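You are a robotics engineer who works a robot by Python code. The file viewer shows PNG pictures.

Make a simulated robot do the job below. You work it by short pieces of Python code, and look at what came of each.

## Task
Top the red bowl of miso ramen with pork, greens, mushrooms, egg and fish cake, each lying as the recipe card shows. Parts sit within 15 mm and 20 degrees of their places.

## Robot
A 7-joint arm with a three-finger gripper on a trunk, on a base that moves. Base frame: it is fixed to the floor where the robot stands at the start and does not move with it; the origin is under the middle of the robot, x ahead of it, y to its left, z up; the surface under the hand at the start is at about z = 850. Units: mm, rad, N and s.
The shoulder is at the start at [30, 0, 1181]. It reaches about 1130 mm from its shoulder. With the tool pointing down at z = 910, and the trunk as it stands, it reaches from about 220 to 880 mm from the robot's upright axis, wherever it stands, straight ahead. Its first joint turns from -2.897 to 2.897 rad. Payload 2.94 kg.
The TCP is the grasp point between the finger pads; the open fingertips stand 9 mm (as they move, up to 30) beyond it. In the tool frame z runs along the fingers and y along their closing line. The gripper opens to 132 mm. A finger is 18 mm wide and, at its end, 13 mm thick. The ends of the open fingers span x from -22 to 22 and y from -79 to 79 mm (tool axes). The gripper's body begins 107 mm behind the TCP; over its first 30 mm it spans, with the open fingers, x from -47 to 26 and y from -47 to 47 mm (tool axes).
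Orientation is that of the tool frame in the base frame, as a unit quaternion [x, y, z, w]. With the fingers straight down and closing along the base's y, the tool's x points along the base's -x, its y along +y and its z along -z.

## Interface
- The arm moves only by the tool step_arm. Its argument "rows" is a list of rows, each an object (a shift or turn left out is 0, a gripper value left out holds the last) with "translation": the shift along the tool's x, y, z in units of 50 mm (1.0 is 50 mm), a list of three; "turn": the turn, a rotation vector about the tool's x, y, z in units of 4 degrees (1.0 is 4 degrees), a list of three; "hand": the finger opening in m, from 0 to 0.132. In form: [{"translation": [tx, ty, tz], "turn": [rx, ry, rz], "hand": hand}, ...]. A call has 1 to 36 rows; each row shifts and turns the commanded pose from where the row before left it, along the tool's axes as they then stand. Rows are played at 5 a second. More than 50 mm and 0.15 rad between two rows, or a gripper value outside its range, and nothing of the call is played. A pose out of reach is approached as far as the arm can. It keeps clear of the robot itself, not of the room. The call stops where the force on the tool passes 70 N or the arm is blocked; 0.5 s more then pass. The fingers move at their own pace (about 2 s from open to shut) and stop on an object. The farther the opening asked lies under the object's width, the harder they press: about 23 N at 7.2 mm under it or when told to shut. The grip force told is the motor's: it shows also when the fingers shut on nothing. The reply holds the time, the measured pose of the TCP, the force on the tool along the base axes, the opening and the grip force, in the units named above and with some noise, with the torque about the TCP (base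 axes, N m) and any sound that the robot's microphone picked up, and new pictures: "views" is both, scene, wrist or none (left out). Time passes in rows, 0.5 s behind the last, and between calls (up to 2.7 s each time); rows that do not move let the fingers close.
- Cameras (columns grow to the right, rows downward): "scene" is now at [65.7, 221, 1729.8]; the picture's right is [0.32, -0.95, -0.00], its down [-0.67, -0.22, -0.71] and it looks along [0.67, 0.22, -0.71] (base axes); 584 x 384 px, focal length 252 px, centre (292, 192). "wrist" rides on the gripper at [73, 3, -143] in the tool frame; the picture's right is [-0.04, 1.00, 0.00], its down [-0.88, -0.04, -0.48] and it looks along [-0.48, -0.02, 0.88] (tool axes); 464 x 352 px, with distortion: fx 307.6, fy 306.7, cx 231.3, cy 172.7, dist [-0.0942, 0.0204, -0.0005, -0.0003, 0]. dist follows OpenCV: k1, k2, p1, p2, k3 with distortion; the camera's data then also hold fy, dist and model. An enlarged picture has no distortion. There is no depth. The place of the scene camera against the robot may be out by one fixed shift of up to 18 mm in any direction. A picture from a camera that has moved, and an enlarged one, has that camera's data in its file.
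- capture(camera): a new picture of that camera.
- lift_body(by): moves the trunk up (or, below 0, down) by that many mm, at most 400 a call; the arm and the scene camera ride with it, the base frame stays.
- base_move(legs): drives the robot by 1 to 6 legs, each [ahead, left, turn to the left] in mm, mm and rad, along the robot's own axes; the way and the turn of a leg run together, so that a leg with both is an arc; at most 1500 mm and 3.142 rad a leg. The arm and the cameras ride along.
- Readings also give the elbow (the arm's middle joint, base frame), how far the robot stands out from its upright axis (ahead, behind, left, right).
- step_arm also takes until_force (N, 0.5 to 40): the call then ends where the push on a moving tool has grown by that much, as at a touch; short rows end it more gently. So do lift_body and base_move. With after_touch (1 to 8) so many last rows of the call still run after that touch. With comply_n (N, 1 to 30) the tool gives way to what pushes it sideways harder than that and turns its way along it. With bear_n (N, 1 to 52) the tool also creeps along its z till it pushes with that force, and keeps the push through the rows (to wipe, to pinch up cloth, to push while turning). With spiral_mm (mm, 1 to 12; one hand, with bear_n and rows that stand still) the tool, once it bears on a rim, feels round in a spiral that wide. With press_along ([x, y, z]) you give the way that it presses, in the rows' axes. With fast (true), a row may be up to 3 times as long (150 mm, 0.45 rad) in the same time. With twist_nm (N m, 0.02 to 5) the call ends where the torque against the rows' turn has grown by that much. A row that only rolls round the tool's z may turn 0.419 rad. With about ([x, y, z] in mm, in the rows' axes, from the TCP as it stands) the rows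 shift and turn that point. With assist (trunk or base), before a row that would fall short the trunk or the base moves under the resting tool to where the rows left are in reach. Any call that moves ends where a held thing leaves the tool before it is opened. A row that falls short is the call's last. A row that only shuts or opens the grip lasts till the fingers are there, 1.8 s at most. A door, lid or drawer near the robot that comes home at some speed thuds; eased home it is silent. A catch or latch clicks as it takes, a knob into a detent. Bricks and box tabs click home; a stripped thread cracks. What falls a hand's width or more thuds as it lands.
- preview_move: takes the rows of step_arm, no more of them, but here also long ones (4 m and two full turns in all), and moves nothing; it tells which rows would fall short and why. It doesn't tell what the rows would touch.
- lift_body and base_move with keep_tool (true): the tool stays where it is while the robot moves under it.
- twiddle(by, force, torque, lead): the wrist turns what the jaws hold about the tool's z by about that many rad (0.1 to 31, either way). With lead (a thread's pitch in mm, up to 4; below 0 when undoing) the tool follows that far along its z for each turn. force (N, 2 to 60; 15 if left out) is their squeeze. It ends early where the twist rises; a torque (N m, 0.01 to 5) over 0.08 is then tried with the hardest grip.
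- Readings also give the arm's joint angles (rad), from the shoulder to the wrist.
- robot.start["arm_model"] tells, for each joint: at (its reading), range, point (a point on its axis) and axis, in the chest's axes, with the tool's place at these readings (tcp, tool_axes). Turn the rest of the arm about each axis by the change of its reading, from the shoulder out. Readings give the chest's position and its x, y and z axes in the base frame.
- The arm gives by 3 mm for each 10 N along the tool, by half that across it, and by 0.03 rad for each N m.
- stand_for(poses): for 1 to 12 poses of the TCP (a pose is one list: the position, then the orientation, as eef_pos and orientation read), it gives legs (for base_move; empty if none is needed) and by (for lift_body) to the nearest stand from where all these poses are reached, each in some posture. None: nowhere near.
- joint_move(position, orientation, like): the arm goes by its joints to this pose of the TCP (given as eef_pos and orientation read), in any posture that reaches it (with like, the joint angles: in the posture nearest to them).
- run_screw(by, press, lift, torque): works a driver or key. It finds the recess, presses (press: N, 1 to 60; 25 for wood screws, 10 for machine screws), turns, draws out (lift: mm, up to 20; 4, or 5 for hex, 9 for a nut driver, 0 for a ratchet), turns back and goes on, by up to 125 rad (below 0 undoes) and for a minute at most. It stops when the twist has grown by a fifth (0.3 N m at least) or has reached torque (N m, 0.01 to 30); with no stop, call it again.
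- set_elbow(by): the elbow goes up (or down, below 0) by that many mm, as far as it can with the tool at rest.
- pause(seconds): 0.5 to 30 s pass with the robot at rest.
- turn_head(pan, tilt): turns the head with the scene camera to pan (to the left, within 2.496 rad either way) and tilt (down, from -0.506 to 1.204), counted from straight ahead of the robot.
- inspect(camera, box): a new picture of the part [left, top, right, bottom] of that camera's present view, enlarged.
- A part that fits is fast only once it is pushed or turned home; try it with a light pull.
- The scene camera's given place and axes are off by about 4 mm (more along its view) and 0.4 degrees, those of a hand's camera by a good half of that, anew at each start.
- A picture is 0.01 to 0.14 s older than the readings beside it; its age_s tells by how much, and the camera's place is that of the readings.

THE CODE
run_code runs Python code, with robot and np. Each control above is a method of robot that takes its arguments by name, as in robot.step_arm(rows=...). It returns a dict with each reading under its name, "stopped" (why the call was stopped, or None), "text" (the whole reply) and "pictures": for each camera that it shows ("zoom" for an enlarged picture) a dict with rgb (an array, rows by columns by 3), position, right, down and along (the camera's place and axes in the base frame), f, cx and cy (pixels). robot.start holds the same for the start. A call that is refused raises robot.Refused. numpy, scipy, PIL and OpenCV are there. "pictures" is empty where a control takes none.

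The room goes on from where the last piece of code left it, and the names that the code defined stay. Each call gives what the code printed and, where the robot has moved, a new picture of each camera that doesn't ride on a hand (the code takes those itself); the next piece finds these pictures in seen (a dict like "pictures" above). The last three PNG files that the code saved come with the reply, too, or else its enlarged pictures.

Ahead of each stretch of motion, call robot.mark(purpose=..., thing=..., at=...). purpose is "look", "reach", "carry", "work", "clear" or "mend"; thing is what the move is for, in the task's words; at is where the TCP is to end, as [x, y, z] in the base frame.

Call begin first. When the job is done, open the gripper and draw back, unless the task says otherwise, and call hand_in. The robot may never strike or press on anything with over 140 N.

Request:
begin()

```text
The code runs in /workdir/runs/start0.
time: 0.0
eef_pos: [491.1, -69.8, 1199.1]
orientation: [0.0, 1.0, 0.0, -0.001]
force: [-1.2, 0.2, -0.3]
wrist_torque: [-0.02, 0.0, 0.02]
gripper_width: 132.1
grasp_force: 0.1
joint angles: [0.154, -0.066, 0.288, 1.803, 0.0, 1.115, -0.154]
elbow: [102.8, -10.7, 1613.1]
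trunk travel left (down, up): [-244.0, 296.0]
robot x, y, heading: [-0.5, -2.0, 0.001]
stands out: [546.0, 270.0, 299.0, 270.0]
chest position: [3.1, 0.2, 1180.0]
chest axes: [[1.0, 0.0, -0.0033], [0.0, 1.0, -0.0006], [0.0033, 0.0006, 1.0]]
head pan, tilt: [0.321, 0.784]
at 0 s; pictures: scene
```

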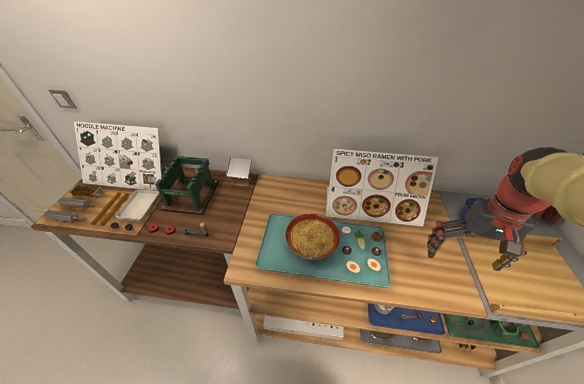

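```python
print(robot.start.keys())
print(robot.start['arm_model'])
from PIL import Image
def save(r,name,key=None):
    p=r['pictures'] if 'pictures' in r else r
    k=key or list(p.keys())[0]
    Image.fromarray(p[k]['rgb']).save(name)
    return p[k]
r=robot.inspect(camera='scene',box=[320,140,445,232]); card=save(r,'card.png')
print({k:v for k,v in card.items() if k!='rgb'}, card['rgb'].shape)
r=robot.inspect(camera='scene',box=[250,200,400,295]); tray=save(r,'tray.png')
print({k:v for k,v in tray.items() if k!='rgb'}, tray['rgb'].shape)
```

```text
dict_keys(['stopped', 'text', 'time', 'eef_pos', 'orientation', 'force', 'wrist_torque', 'gripper_width', 'grasp_force', 'joint angles', 'elbow', 'trunk travel left (down, up)', 'robot x, y, heading', 'stands out', 'chest position', 'chest axes', 'head pan, tilt', 'pictures', 'arm_model'])
{'at': [0.15289, -0.06615, 0.28815, 1.8024, 0.00017, 1.11492, -0.15307], 'range': [[-2.86234, 2.86234], [-1.46608, 2.05949], [-0.45379, 1.65806], [0.03491, 2.56563], [-2.86234, 2.86234], [-2.00713, 2.00713], [-3.00197, 3.00197]], 'point': [[26.7, -0.6, -176.8], [26.2, -0.7, 1.2], [10.8, 1.5, 224.2], [98.9, -12.3, 433.5], [234.3, -33.2, 413.4], [484.0, -71.6, 291.2], [484.4, -71.5, 221.2]], 'axis': [[0.0033, 0.0006, -1.0], [0.1524, 0.9883, 0.001], [0.1524, 0.9883, 0.001], [0.1524, 0.9883, 0.001], [0.8898, -0.1367, -0.4354], [0.1525, 0.9883, 0.0013], [0.0054, 0.0005, -1.0]], 'slides': [False, False, False, False, False, False, False], 'tcp': [485.5, -71.4, 23.2], 'tool_axes': [[-1.0, 0.0001, -0.0054], [0.0001, 1.0, 0.0005], [0.0054, 0.0005, -1.0]]}
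{'position': array([  65.7,  221. , 1729.8]), 'right': array([ 3.159e-01, -9.488e-01, -5.000e-04]), 'down': array([-0.6724, -0.2235, -0.7056]), 'along': array([ 0.6694,  0.2233, -0.7086]), 'f': 1053.0, 'cx': -85.7, 'cy': 217.0, 'age_s': 0.123} (384, 584, 3)
{'position': array([  65.7,  221. , 1729.8]), 'right': array([ 3.159e-01, -9.488e-01, -5.000e-04]), 'down': array([-0.6724, -0.2235, -0.7056]), 'along': array([ 0.6694,  0.2233, -0.7086]), 'f': 982.2, 'cx': 163.5, 'cy': -24.1, 'age_s': 0.123} (384, 584, 3)
at 0 s; pictures: card.png, tray.png
```

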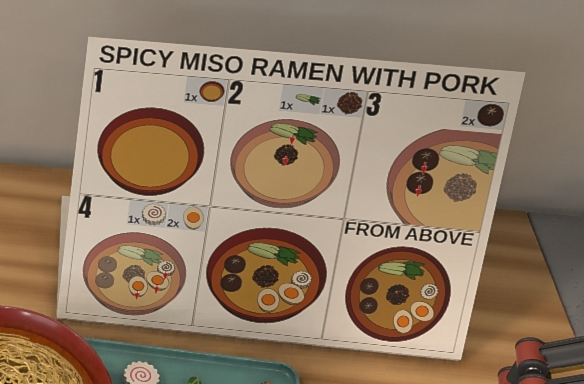

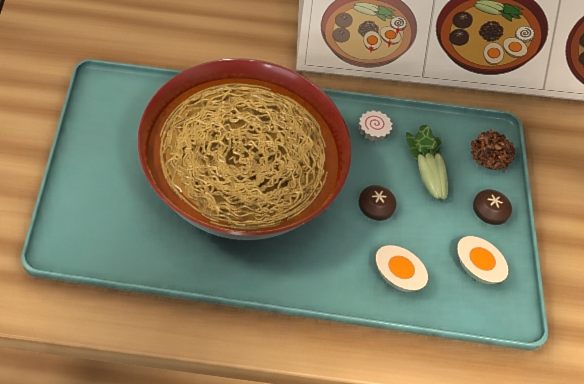

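```python
def insp(box,name,cam='scene',scale=2):
    r=robot.inspect(camera=cam,box=box); p=list(r['pictures'].values())[0]
    im=Image.fromarray(p['rgb']); 
    im.resize((im.width*scale,im.height*scale),Image.BICUBIC).save(name)
    return p
c1=insp([385,190,433,226],'c1.png')
c2=insp([355,187,403,223],'c2.png')
c3=insp([323,184,371,220],'c3.png')
print(c1['f'],c1['cx'],c1['cy'],c1['rgb'].shape)
```

```text
2691.0 -956.0 21.3 (384, 584, 3)
at 0 s; pictures: c1.png, c2.png, c3.png
```

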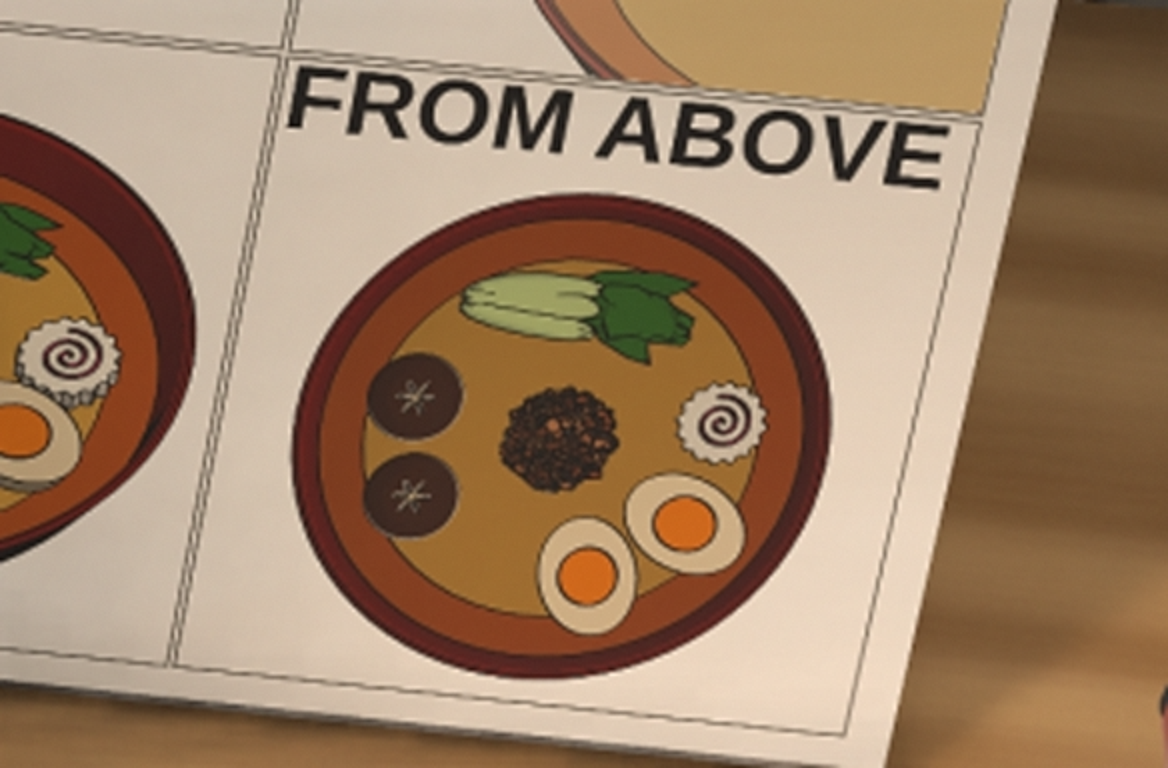

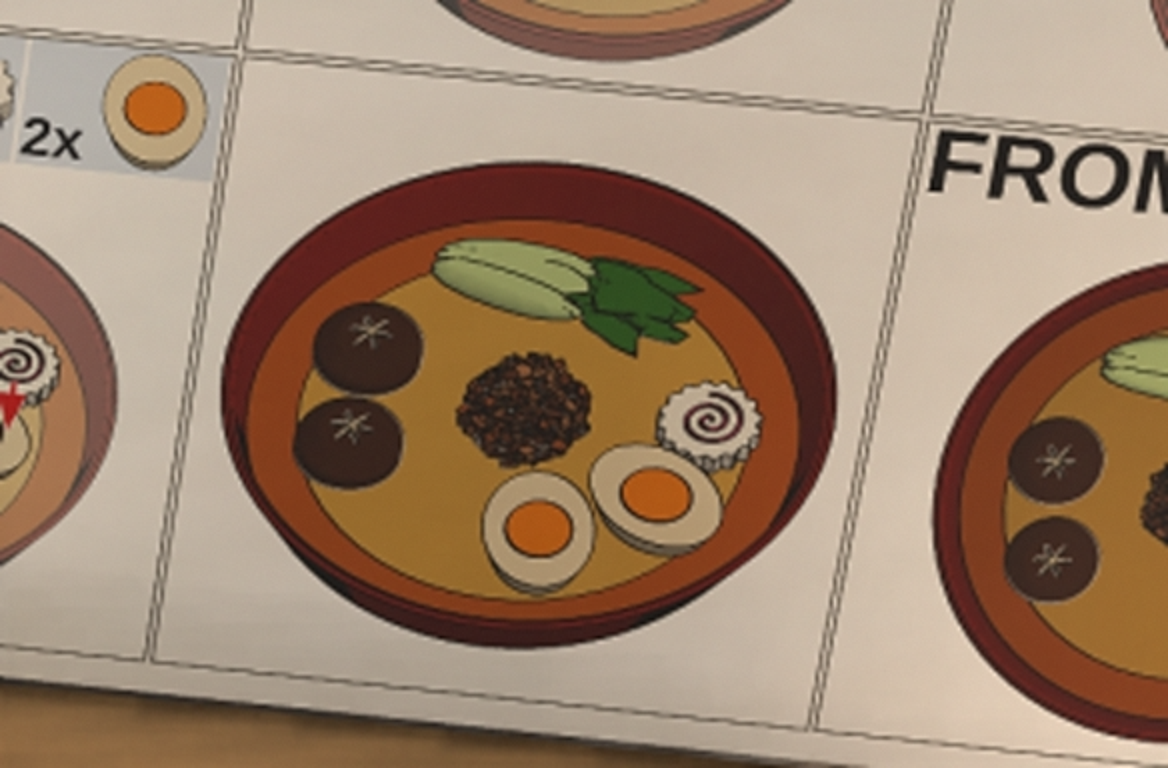

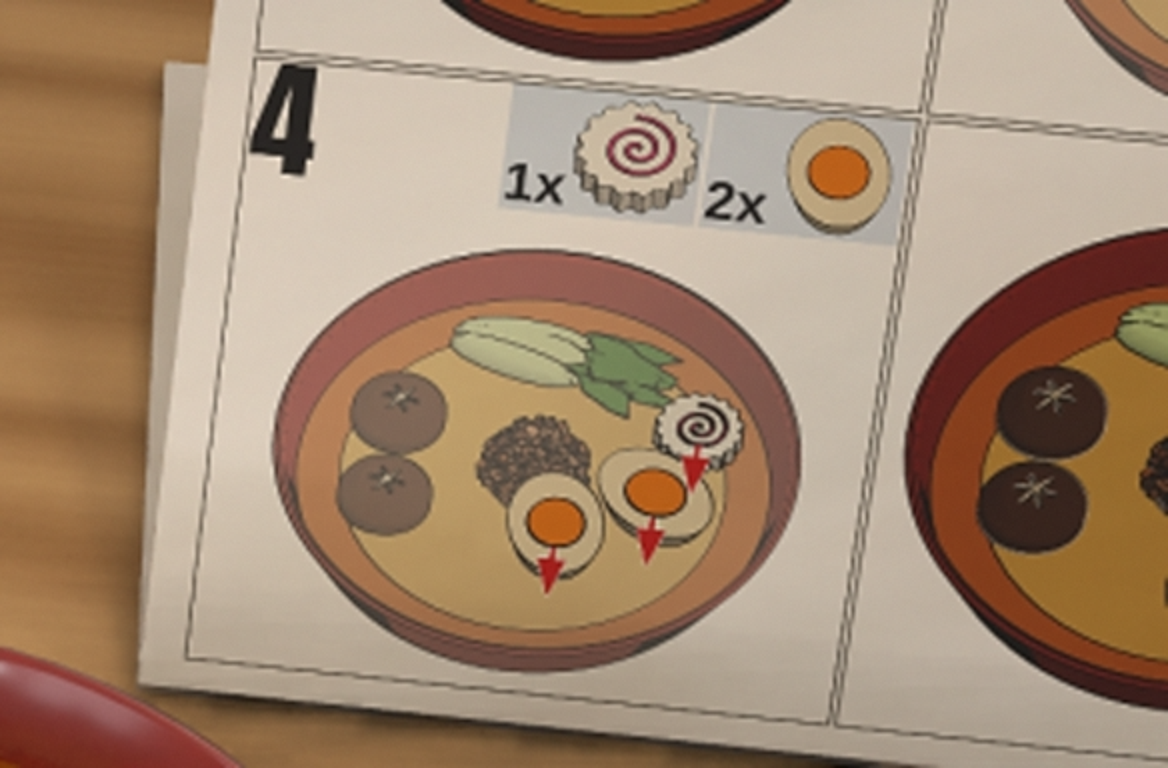

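```python
c4=insp([360,150,440,200],'c4.png')
t1=insp([335,220,395,260],'t1.png')
t2=insp([333,243,393,283],'t2.png')
```

```text
at 0 s; pictures: c4.png, t1.png, t2.png
```

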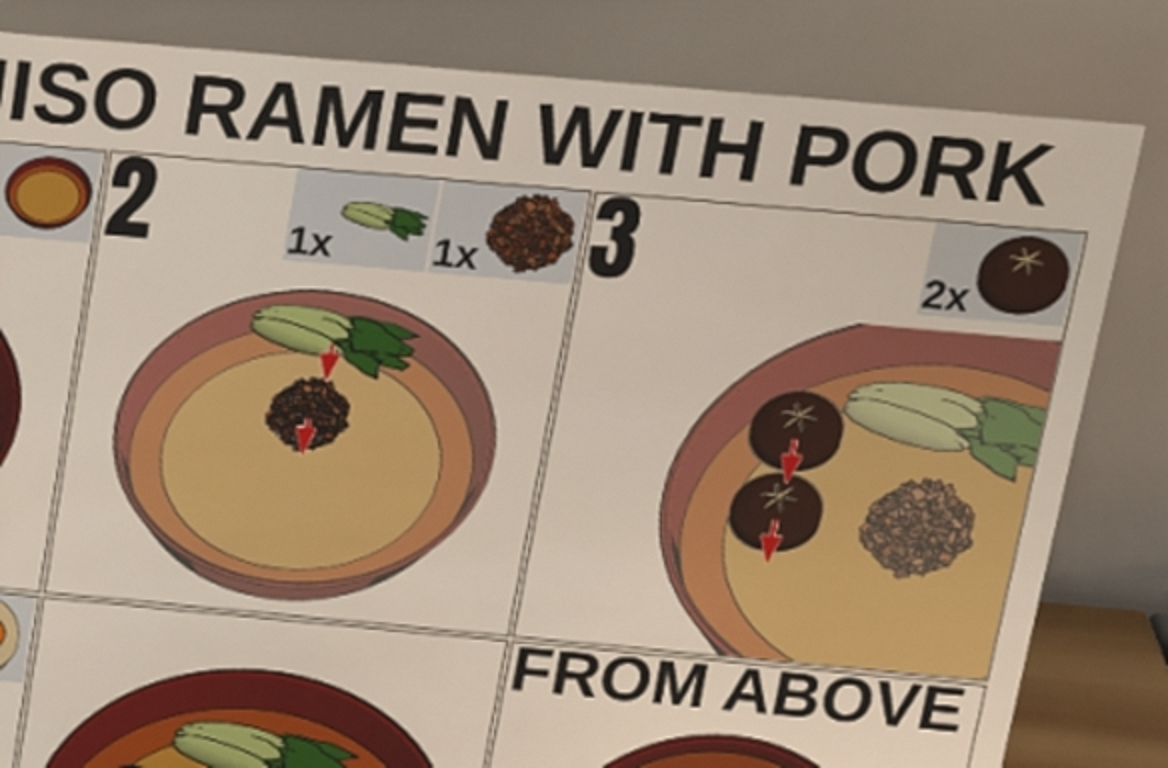

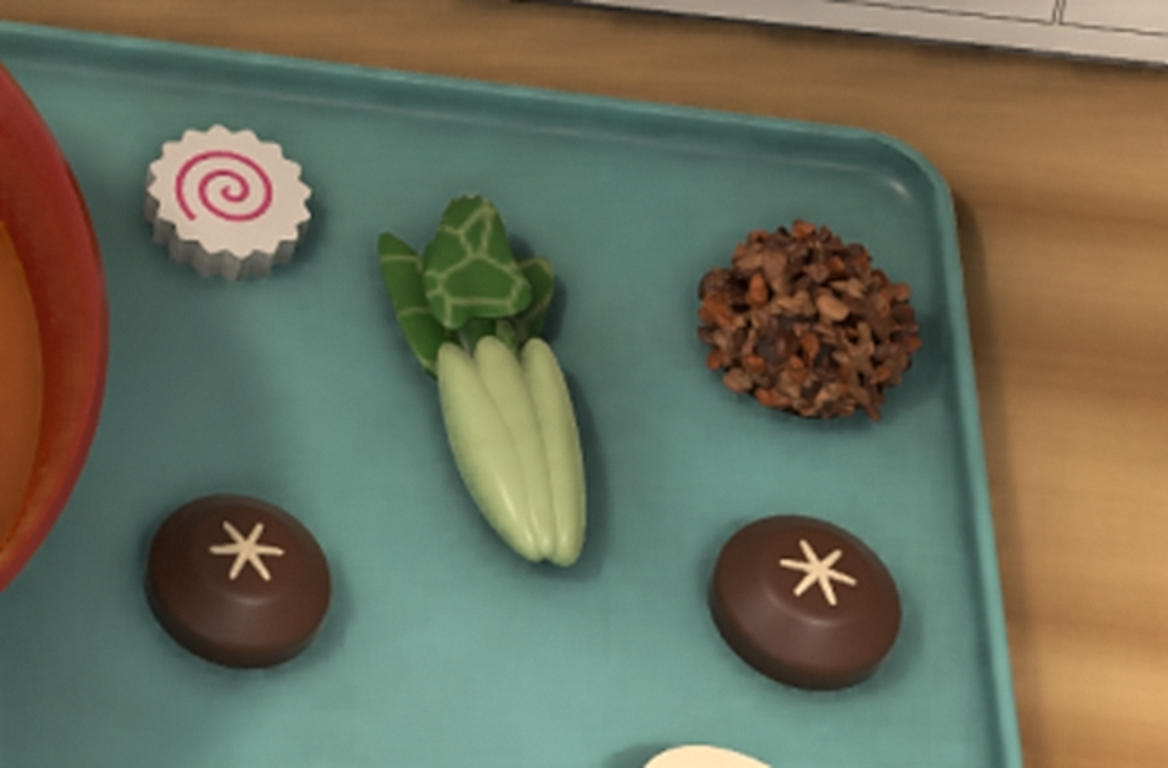

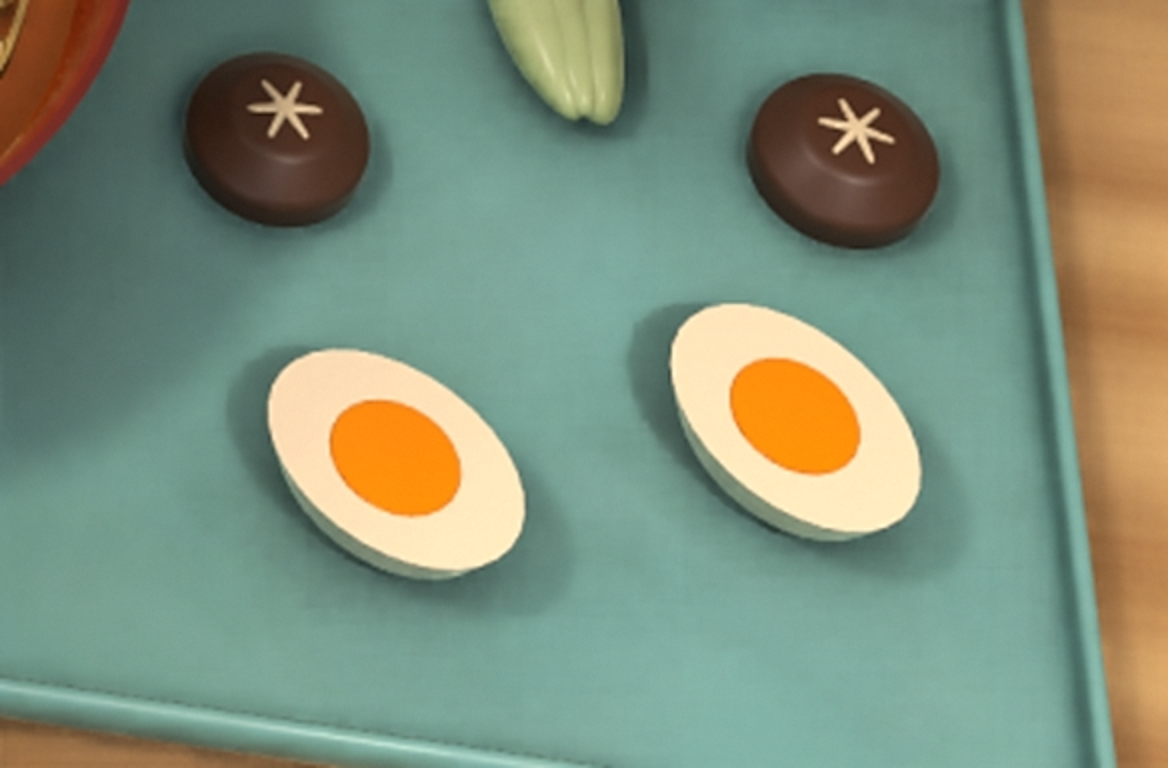

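```python
b1=insp([270,207,360,267],'b1.png')
r=robot.capture(camera='wrist'); w0=r['pictures']['wrist']
Image.fromarray(w0['rgb']).resize((928,704),Image.BICUBIC).save('w0.png')
print({k:v for k,v in w0.items() if k!='rgb'})
print(r['text'])
```

```text
{'position': array([ 420.2,  -68. , 1341.8]), 'right': array([4.380e-02, 9.991e-01, 1.000e-04]), 'down': array([ 0.8785, -0.0386,  0.4762]), 'along': array([ 0.4757, -0.0208, -0.8794]), 'f': 307.6, 'cx': 231.3, 'cy': 172.7, 'fy': 306.7, 'dist': array([-0.0942,  0.0204, -0.0005, -0.0003,  0.    ]), 'model': 'radial', 'age_s': 0.129}
taken
at 0 s; pictures: b1.png, w0.png
```

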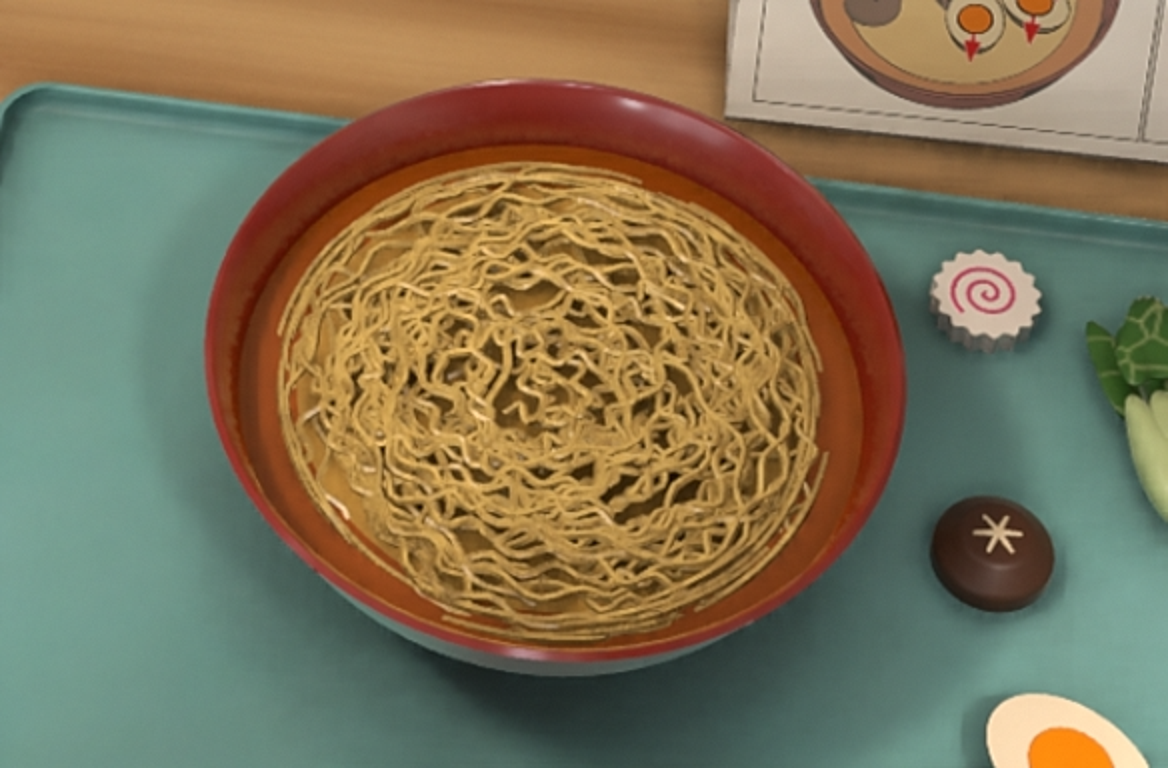

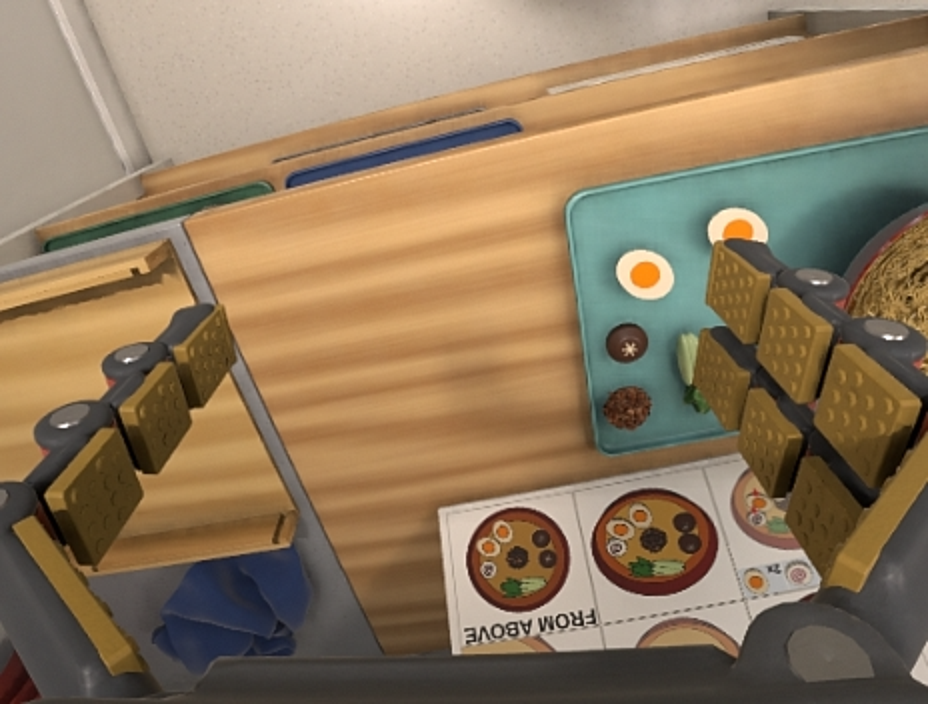

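```python
w1=insp([275,90,405,190],'w1.png','wrist')
w2=insp([275,150,395,240],'w2.png','wrist')
w3=insp([208,238,328,328],'w3.png','wrist')
for p in (w1,w2,w3): print({k:v for k,v in p.items() if k!='rgb'},p['rgb'].shape)
```

```text
{'position': array([ 420.2,  -68. , 1341.8]), 'right': array([4.380e-02, 9.991e-01, 1.000e-04]), 'down': array([ 0.8785, -0.0386,  0.4762]), 'along': array([ 0.4757, -0.0208, -0.8794]), 'f': 1046.6, 'cx': -149.3, 'cy': 292.9, 'age_s': 0.129} (354, 464, 3)
{'position': array([ 420.2,  -68. , 1341.8]), 'right': array([4.380e-02, 9.991e-01, 1.000e-04]), 'down': array([ 0.8785, -0.0386,  0.4762]), 'along': array([ 0.4757, -0.0208, -0.8794]), 'f': 1139.9, 'cx': -162.6, 'cy': 91.1, 'age_s': 0.129} (354, 464, 3)
{'position': array([ 420.2,  -68. , 1341.8]), 'right': array([4.380e-02, 9.991e-01, 1.000e-04]), 'down': array([ 0.8785, -0.0386,  0.4762]), 'along': array([ 0.4757, -0.0208, -0.8794]), 'f': 1142.6, 'cx': 90.3, 'cy': -244.5, 'age_s': 0.129} (354, 464, 3)
at 0 s; pictures: w1.png, w2.png, w3.png
```

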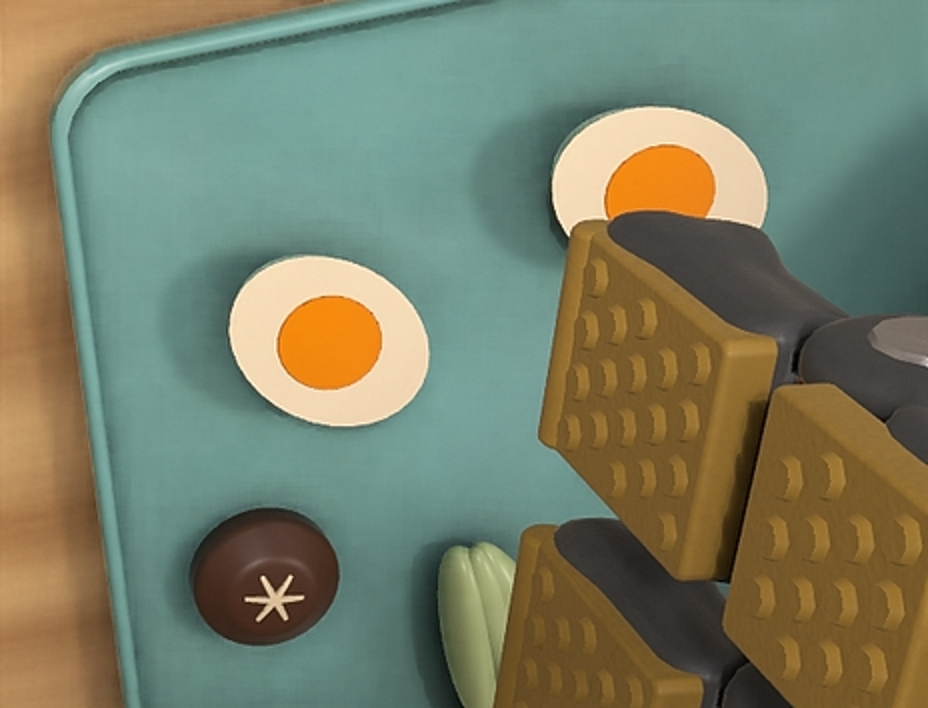

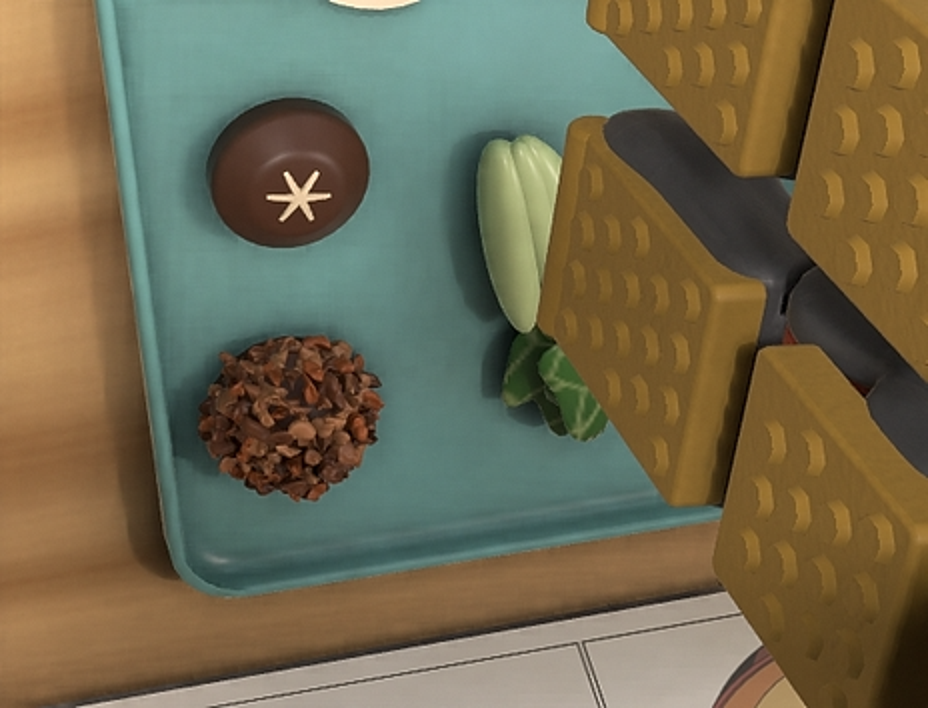

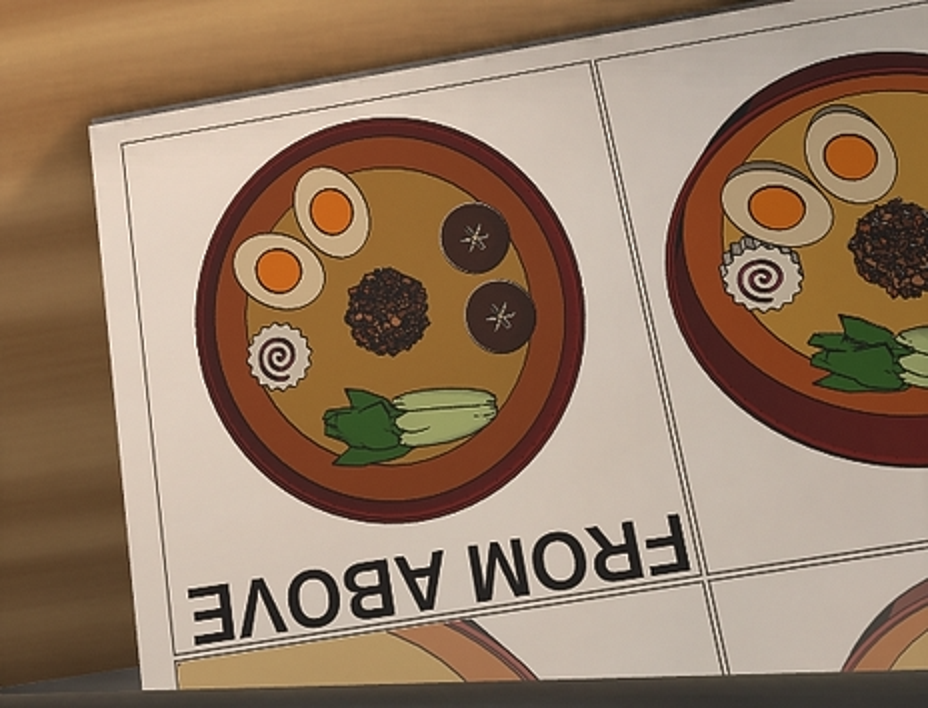

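```python
import cv2
from scipy.spatial.transform import Rotation as Rot
from scipy.optimize import least_squares
np.set_printoptions(precision=2,suppress=True)
def ray(p,U,V,s=2):
    u=(U+0.5)/s-0.5; v=(V+0.5)/s-0.5
    if 'dist' in p:
        K=np.array([[p['f'],0,p['cx']],[0,p['fy'],p['cy']],[0,0,1]])
        x,y=cv2.undistortPoints(np.array([[[u,v]]],float),K,p['dist'])[0,0]
    else:
        x=(u-p['cx'])/p['f']; y=(v-p['cy'])/p['f']
    d=p['along']+x*p['right']+y*p['down']
    return np.array(p['position'],float),d/np.linalg.norm(d)
def onz(p,U,V,z,s=2):
    o,d=ray(p,U,V,s); return o+d*(z-o[2])/d[2]
def tri(rs):
    A=np.zeros((3,3));b=np.zeros(3)
    for o,d in rs:
        M=np.eye(3)-np.outer(d,d);A+=M;b+=M@o
    X=np.linalg.solve(A,b)
    return X,[np.round((np.eye(3)-np.outer(d,d))@(X-o),1) for o,d in rs]
def proj(p,X,s=2):
    X=np.atleast_2d(X)-p['position']
    x=X@p['right']/(X@p['along']);y=X@p['down']/(X@p['along'])
    if 'dist' in p:
        k1,k2,p1,p2,k3=p['dist'];r2=x*x+y*y;g=1+k1*r2+k2*r2*r2
        x,y=x*g+2*p1*x*y+p2*(r2+2*x*x),y*g+p1*(r2+2*y*y)+2*p2*x*y
    u=x*p['f']+p['cx'];v=y*p.get('fy',p['f'])+p['cy']
    return np.c_[(u+.5)*s-.5,(v+.5)*s-.5]
pairs={'yolkR':[(t2,795,416),(w1,329.5,342)],
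'yolkL':[(t2,395,458),(w1,660,191)],
'mushR':[(t2,856,131),(w1,274,598)],
'mushR2':[(t1,818,573),(w2,298,197)],
'stemend':[(t1,548,560),(w2,514,139)],
'cardBR':[(c1,845,735),(w3,122,143)],
'cardBL':[(c1,177,664),(w3,590,62)],
'cardTR':[(c1,980,124),(w3,174,654)],
'cardTL':[(c1,289,58),(w3,701,575)],
'cYolk1':[(c1,587,575),(w3,332,212)],
'cYolk2':[(c1,685,524),(w3,279,271)],
'cM1':[(c1,414,397),(w3,500,317)],
'cM2':[(c1,411,495),(w3,475,238)],
}
for k,v in pairs.items():
    print(k,*tri([ray(*a) for a in v]))
sc=robot.start['pictures']['scene']
print('table edge scene',onz(sc,224,281,850,1),onz(sc,485,317,850,1))
print('table edge wrist',onz(w0,187,222,850),onz(w0,900,50,850))
for uv in [(82,61),(521,114),(544,347),(23,272)]: print(onz(tray,*uv,862,1))
```

```text
yolkR [619.65  78.38 857.55] [array([0.5, 0.2, 0.3]), array([-0.5, -0.2, -0.3])]
yolkL [583.59 152.11 860.56] [array([0.3, 0.1, 0.2]), array([-0.3, -0.1, -0.2])]
mushR [693.53  72.02 853.08] [array([0.9, 0.3, 0.6]), array([-0.9, -0.3, -0.6])]
mushR2 [693.84  71.94 852.87] [array([1.1, 0.4, 0.7]), array([-1.1, -0.4, -0.7])]
stemend [683.4  124.98 846.84] [array([1. , 0.3, 0.7]), array([-1. , -0.3, -0.7])]
cardBR [ 904.63 -106.67  832.99] [array([ 1.9, -0.2,  1.8]), array([-1.9,  0.2, -1.8])]
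cardBL [871.46  28.9  842.  ] [array([ 1.7, -0. ,  1.5]), array([-1.7,  0. , -1.5])]
cardTR [957.74 -91.8  960.46] [array([ 2.1, -1.7,  3. ]), array([-2.1,  1.7, -3. ])]
cardTL [930.93  41.02 962.23] [array([ 2. , -0.9,  2.5]), array([-2. ,  0.9, -2.5])]
cYolk1 [903.37 -46.04 863.93] [array([ 2. , -0.3,  2.1]), array([-2. ,  0.3, -2.1])]
cYolk2 [912.47 -61.6  876.2 ] [array([ 2.2, -0.5,  2.3]), array([-2.2,  0.5, -2.3])]
cM1 [910.    -2.17 897.17] [array([ 2.2, -0.5,  2.3]), array([-2.2,  0.5, -2.3])]
cM2 [900.62  -7.13 878.03] [array([ 2. , -0.3,  2. ]), array([-2. ,  0.3, -2. ])]
table edge scene [384.65 588.76 850.  ] [ 546.02 -288.67  850.  ]
table edge wrist [ 558.16 -305.04  850.  ] [444.78 263.48 850.  ]
[725.19 539.69 862.  ]
[806.6   56.17 862.  ]
[544.12  17.52 862.  ]
[462.75 495.73 862.  ]
at 0 s; pictures: none, as the robot has not moved
```

```python
def rect(p,pts,N=900):
    src=(np.float32(pts)+.5)/2-.5
    H=cv2.getPerspectiveTransform(src.astype(np.float32),np.float32([[0,0],[N,0],[N,N],[0,N]]))
    return cv2.warpPerspective(p['rgb'],H,(N,N),flags=cv2.INTER_CUBIC)
ra=rect(c1,[(289,58),(980,124),(845,735),(177,664)])
rb=rect(w3,[(701,575),(174,654),(122,143),(590,62)])
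Image.fromarray(ra).save('ra.png');Image.fromarray(rb).save('rb.png')
for im in (ra,rb):
    g=im.astype(int)
    m=((g[...,2]<95)&(g[...,1]<100)).astype(np.uint8); m[:125]=0
    cs,_=cv2.findContours(m,cv2.RETR_EXTERNAL,cv2.CHAIN_APPROX_NONE)
    c=max(cs,key=cv2.contourArea); print(cv2.fitEllipse(c))
```

```text
((446.5009460449219, 508.68634033203125), (701.9020385742188, 717.2261962890625), 8.983880996704102)
((449.37664794921875, 508.6205749511719), (701.7286987304688, 715.5531616210938), 5.46826171875)
at 0 s; pictures: ra.png, rb.png
```

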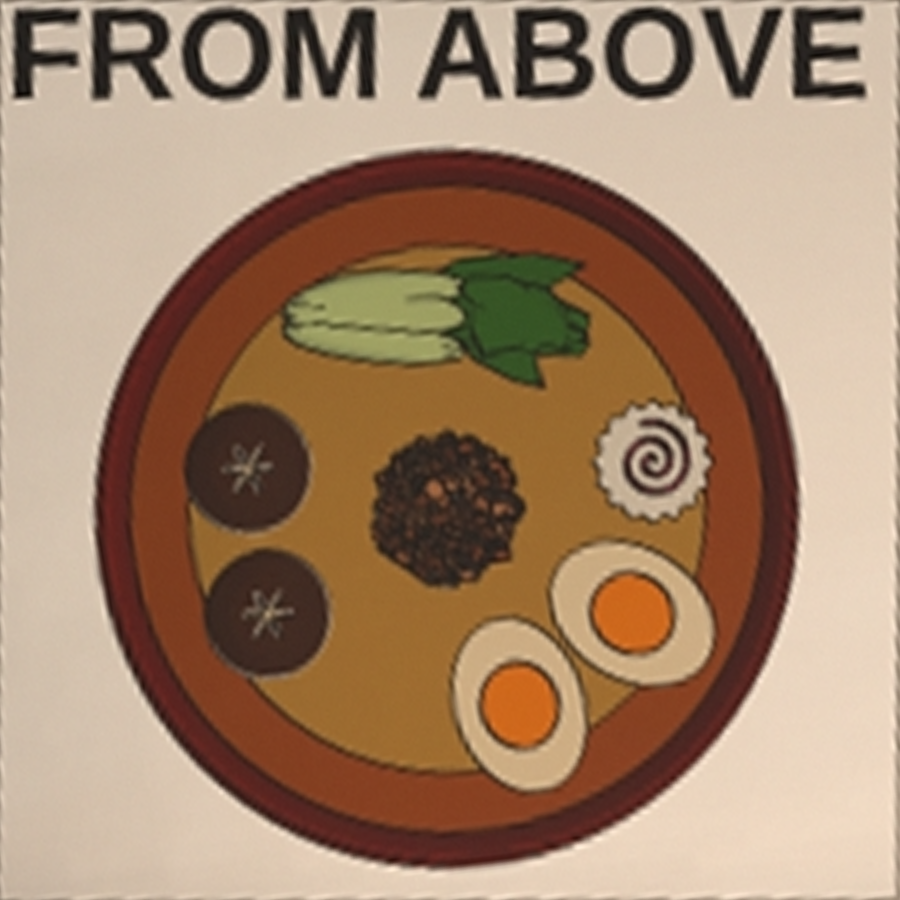

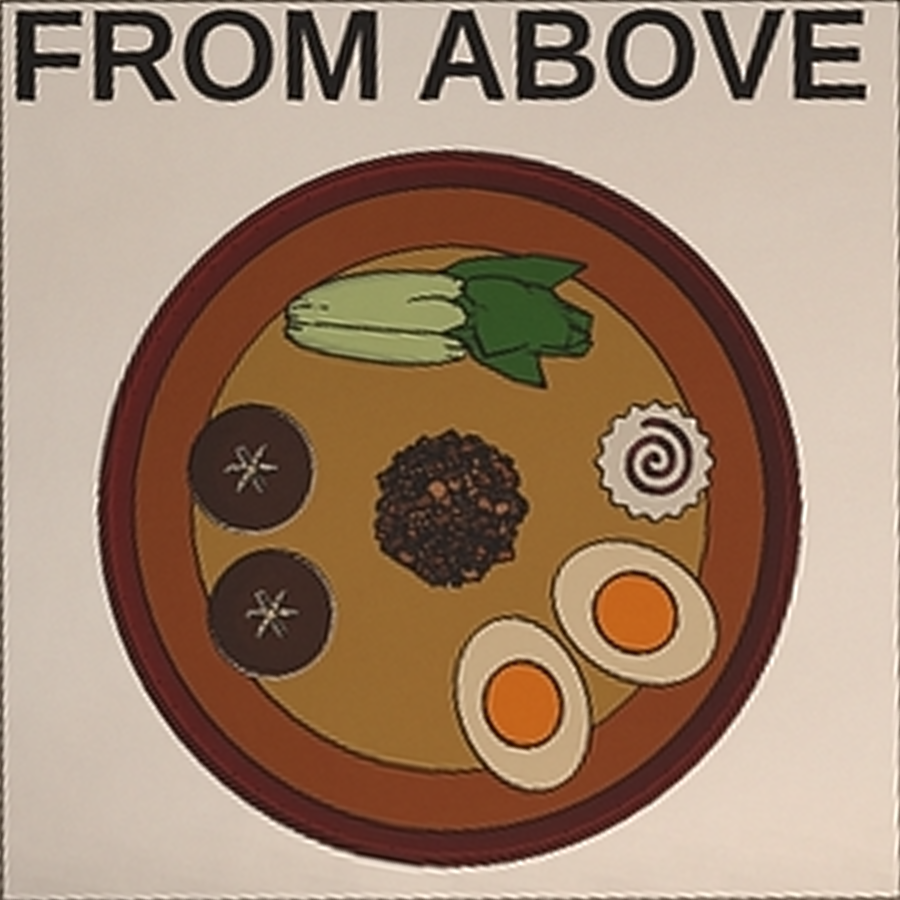

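```python
def topview(p,z,x0,x1,y0,y1,res=4,shift=np.zeros(3),grid=20):
    # up = +x, left = +y
    xs=np.arange(x1,x0,-1/res);ys=np.arange(y1,y0,-1/res)
    X,Y=np.meshgrid(xs,ys,indexing='ij')
    uv=proj(p,np.c_[X.ravel(),Y.ravel(),np.full(X.size,z)]-shift,1).astype(np.float32)
    im=cv2.remap(p['rgb'],uv[:,0].reshape(X.shape),uv[:,1].reshape(X.shape),cv2.INTER_CUBIC).copy()
    if grid:
        ov=im.copy()
        for x in range(int(np.ceil(x0/grid))*grid,int(x1),grid):
            r_=int((x1-x)*res);cv2.line(ov,(0,r_),(im.shape[1],r_),(255,255,255),1)
        for y in range(int(np.ceil(y0/grid))*grid,int(y1),grid):
            c_=int((y1-y)*res);cv2.line(ov,(c_,0),(c_,im.shape[0]),(255,255,255),1)
        im=cv2.addWeighted(im,.7,ov,.3,0)
        for x in range(int(np.ceil(x0/grid))*grid,int(x1),grid):
            cv2.putText(im,str(x),(0,int((x1-x)*res)-2),0,.4,(0,0,255),1)
        for y in range(int(np.ceil(y0/grid))*grid,int(y1),grid):
            cv2.putText(im,str(y),(int((y1-y)*res)+2,12),0,.4,(0,0,255),1)
    return im
def fitc(P):
    P=np.array(P)[:,:2]
    f=lambda q:np.linalg.norm(P-q[:2],axis=1)-q[2]
    s=least_squares(f,[*P.mean(0),50],loss='soft_l1',f_scale=.5);return s.x,np.std(s.fun)
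g=b1['rgb'].astype(int)
m=((g[...,0]>g[...,1]*1.7)&(g[...,0]>50)).astype(np.uint8)
m=cv2.morphologyEx(m,cv2.MORPH_CLOSE,np.ones((3,3)))
cs,_=cv2.findContours(m,cv2.RETR_EXTERNAL,cv2.CHAIN_APPROX_NONE)
c=max(cs,key=lambda c:cv2.contourArea(cv2.convexHull(c))); rimS=cv2.convexHull(c)[:,0]
for z in (900,915,930,945):
    print(z,fitc([onz(b1,u,v,z,1) for u,v in rimS]))
Image.fromarray(topview(tray,872,520,820,10,280,3)).save('tv1.png')
Image.fromarray(topview(w0,872,520,820,10,280,3)).save('tv2.png')
```

```text
900 (array([650.74, 330.01, 108.36]), np.float64(0.26793091300395944))
915 (array([640.17, 328.04, 106.4 ]), np.float64(0.263081031545162))
930 (array([629.59, 326.07, 104.44]), np.float64(0.25823141935396815))
945 (array([619.02, 324.09, 102.48]), np.float64(0.2533820837971637))
at 0 s; pictures: tv1.png, tv2.png
```

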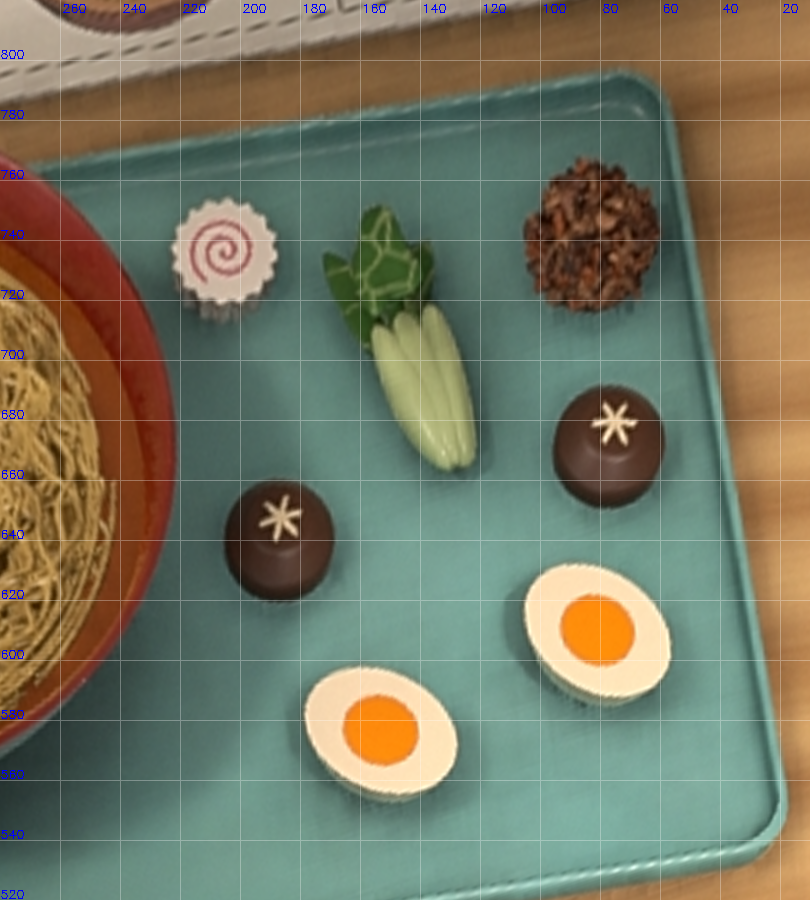

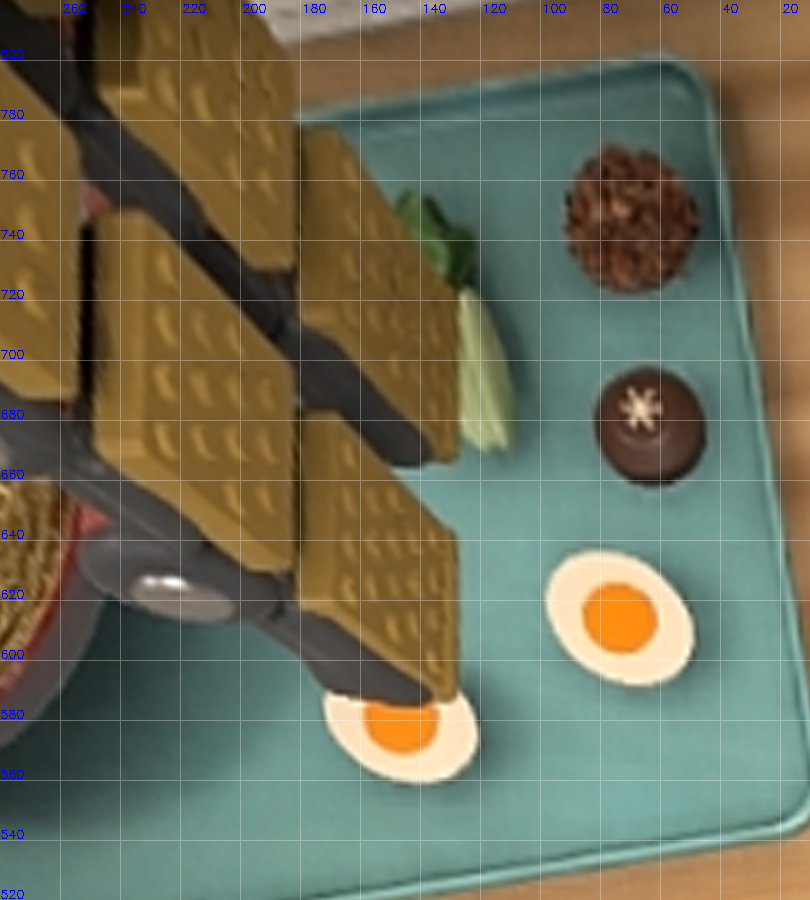

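```python
R0=np.array([[-1,0,0],[0,1,0],[0,0,-1.]])
def Ry(psi): return Rot.from_euler('z',psi,degrees=True).as_matrix()@R0
state={'r':robot.start}
def pose():
    r=state['r'];return np.array(r['eef_pos'],float),Rot.from_quat(r['orientation']).as_matrix()
def yaw(R): return np.degrees(np.arctan2(-R[1,0],-R[0,0]))
def torows(poses,hands,p=None,R=None):
    if p is None: p,R=pose()
    rows=[]
    for (q,Q),h in zip(poses,hands):
        row={'translation':[float(a) for a in R.T@(q-p)/50],'turn':[float(a) for a in np.degrees(Rot.from_matrix(R.T@Q).as_rotvec())/4]}
        if h is not None: row['hand']=float(h)/1000
        rows.append(row);p,R=q,Q
    return rows
def path(pts,R1=None,hand=None,step=36,rstep=7.5,rspan=(0,1),hat=0.,rad=35,nmin=2):
    """rounded polyline from the present pose, eased; the turn runs over rspan of the way"""
    p,R=pose()
    if R1 is None:R1=R
    if np.isscalar(R1):R1=Ry(R1)
    P=[p]+[np.array(a,float) for a in pts]; D=[P[0]]
    for i in range(1,len(P)-1):
        a,b,c=P[i-1:i+2];la=np.linalg.norm(b-a);lc=np.linalg.norm(c-b)
        A=b+(a-b)/la*min(rad,la*.5);C=b+(c-b)/lc*min(rad,lc*.5)
        for t in np.linspace(0,1,15):D.append((1-t)**2*A+2*t*(1-t)*b+t*t*C)
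    D.append(P[-1]);D=np.array(D);S=np.r_[0,np.cumsum(np.linalg.norm(np.diff(D,axis=0),axis=1))];L=S[-1]
    rv=Rot.from_matrix(R.T@R1).as_rotvec();ang=np.degrees(np.linalg.norm(rv))
    f=np.linspace(0,1,401);g=np.clip((f-rspan[0])/(rspan[1]-rspan[0]),0,1)
    cost=np.r_[0,np.cumsum(np.maximum(np.diff(f)*L/step,np.diff(g)*ang/rstep))]
    n=nmin
    while True:
        w=np.minimum(1,np.minimum(np.arange(1,n+1),np.arange(n,0,-1))/2.5)
        if w.sum()>=cost[-1]:break
        n+=1
    ff=np.interp(np.cumsum(w)/w.sum()*cost[-1],cost,f)
    poses=[(np.array([np.interp(a*L,S,D[:,k]) for k in range(3)]),R@Rot.from_rotvec(rv*np.interp(a,f,g)).as_matrix()) for a in ff]
    return torows(poses,[hand if a>=hat else None for a in ff])
log=[]
def go(rows,**k):
    r=robot.step_arm(rows=rows,**k);state['r']=r;log.append(r)
    p,R=pose()
    print('t',r['time'],'pos',p,'yaw %.1f'%yaw(R),'z',R[:,2].round(3).tolist(),'F',r['force'],'w',r['gripper_width'],'gf',r['grasp_force'],'stop',r['stopped'],[l for l in r['text'].split('\n') if 'sound' in l or 'heard' in l])
    return r
rows=path([[640,12,1110]],32,hand=64)
print(len(rows));print(robot.preview_move(rows=rows)['text'])
for q,ps in [([748,72,885],55),([690,345,940],-81),([690,345,1030],-81),([740,198,885],140),([630,385,940],170),([580,290,940],31)]:
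    print(q,ps,robot.preview_move(rows=torows([(np.array(q,float),Ry(ps))],[None]))['text'])
# egg symmetry
def eggfit(mask,sx=1,sy=1):
    cs,_=cv2.findContours(mask.astype(np.uint8),cv2.RETR_EXTERNAL,cv2.CHAIN_APPROX_NONE);out=[]
    for c in cs:
        c=c[:,0]*np.array([sx,-sy]);A=cv2.contourArea(c.astype(np.float32))
        if not 1200<A<2000: continue
        M=cv2.moments(c.astype(np.float32));ce=np.array([M['m10'],M['m01']])/M['m00']
        th=.5*np.arctan2(2*M['mu11'],M['mu20']-M['mu02'])
        def f(q):
            d=c-q[:2];u=d@[np.cos(q[2]),np.sin(q[2])];v=d@[-np.sin(q[2]),np.cos(q[2])]
            return (np.sqrt((u/q[3])**2+(v/(q[4]*(1-q[5]*u/q[3])))**2)-1)*22
        s=least_squares(f,[*ce,th,26,20,0]);q=s.x
        print('c',q[:2],'ang %.1f a %.1f b %.1f taper %.3f rms %.2f'%(np.degrees(q[2]),*q[3:],np.std(s.fun)));out.append(q)
    return out
for im in (ra,rb):
    g=im.astype(int);m=(g[...,0]>150)&(g[...,2]>100);yy,xx=np.mgrid[:900,:900];m&=(np.hypot(xx-449,yy-508)<320)
    eggfit(m,.2993,.2935)
for p in (t2,w1):
    g=topview(p,872,540,660,30,200,6,grid=0).astype(int); eggfit((g[...,0]>200),1/6,1/6)
```

```text
7
every row is in reach
[748, 72, 885] 55 every row is in reach
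[690, 345, 940] -81 every row is in reach
[690, 345, 1030] -81 every row is in reach
[740, 198, 885] 140 every row is in reach
[630, 385, 940] 170 every row is in reach
[580, 290, 940] 31 every row is in reach
c [ 155.42 -206.93] ang -70.1 a 25.4 b 18.3 taper 0.001 rms 0.16
c [ 189.27 -180.06] ang -30.0 a 25.3 b 18.3 taper 0.006 rms 0.15
c [ 156.45 -206.68] ang -69.7 a 25.4 b 18.4 taper 0.004 rms 0.15
c [ 190.11 -179.84] ang -30.0 a 25.4 b 18.3 taper 0.012 rms 0.14
c [ 47.12 -83.56] ang -26.1 a 26.3 b 19.3 taper -0.001 rms 0.07
c [119.34 -50.21] ang -35.8 a 26.3 b 19.3 taper -0.000 rms 0.07
c [125.74 -45.49] ang -35.5 a 26.3 b 19.3 taper -0.000 rms 0.07
at 0 s; pictures: scene
```

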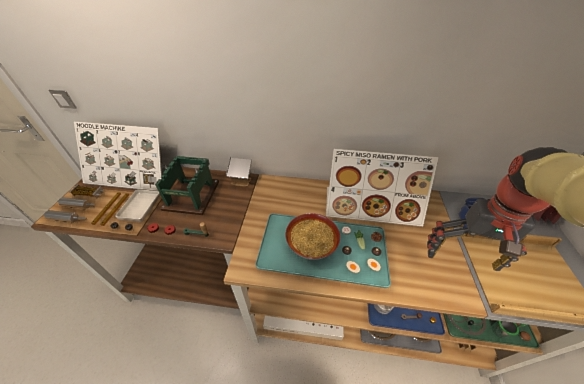

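```python
robot.mark(purpose='reach',thing='pork',at=[748,72,885])
r=go(path([[730,62,1020]],55,hand=64),views='wrist')
wa=r['pictures']['wrist']
def show(p,name,s=2): Image.fromarray(p['rgb']).resize((p['rgb'].shape[1]*s,p['rgb'].shape[0]*s),Image.BICUBIC).save(name)
show(wa,'wa.png');print(r['text'])
```

```text
t 3.4 pos [ 731.8   61.1 1022.8] yaw 55.0 z [0.002, -0.004, -1.0] F [0.3, -0.1, 0.5] w 63.5 gf 0.0 stop None []
time: 3.4
eef_pos: [731.8, 61.1, 1022.8]
orientation: [-0.462, 0.887, -0.002, 0.0]
force: [0.3, -0.1, 0.5]
wrist_torque: [0.0, 0.01, 0.02]
gripper_width: 63.5
grasp_force: 0.0
joint angles: [-0.087, 0.59, 0.286, 1.246, -0.003, 1.012, -0.873]
elbow: [354.0, 29.4, 1479.0]
joints allow a turn about the tool's z of: [3.84, -2.094]
trunk travel left (down, up): [-244.0, 296.0]
robot x, y, heading: [-0.5, -2.0, 0.001]
stands out: [784.0, 270.0, 301.0, 270.0]
chest position: [6.3, 1.4, 1179.9]
chest axes: [[1.0, 0.0, -0.0058], [0.0, 1.0, -0.0014], [0.0058, 0.0014, 1.0]]
head pan, tilt: [0.321, 0.784]
at 3 s; pictures: scene, wa.png
```

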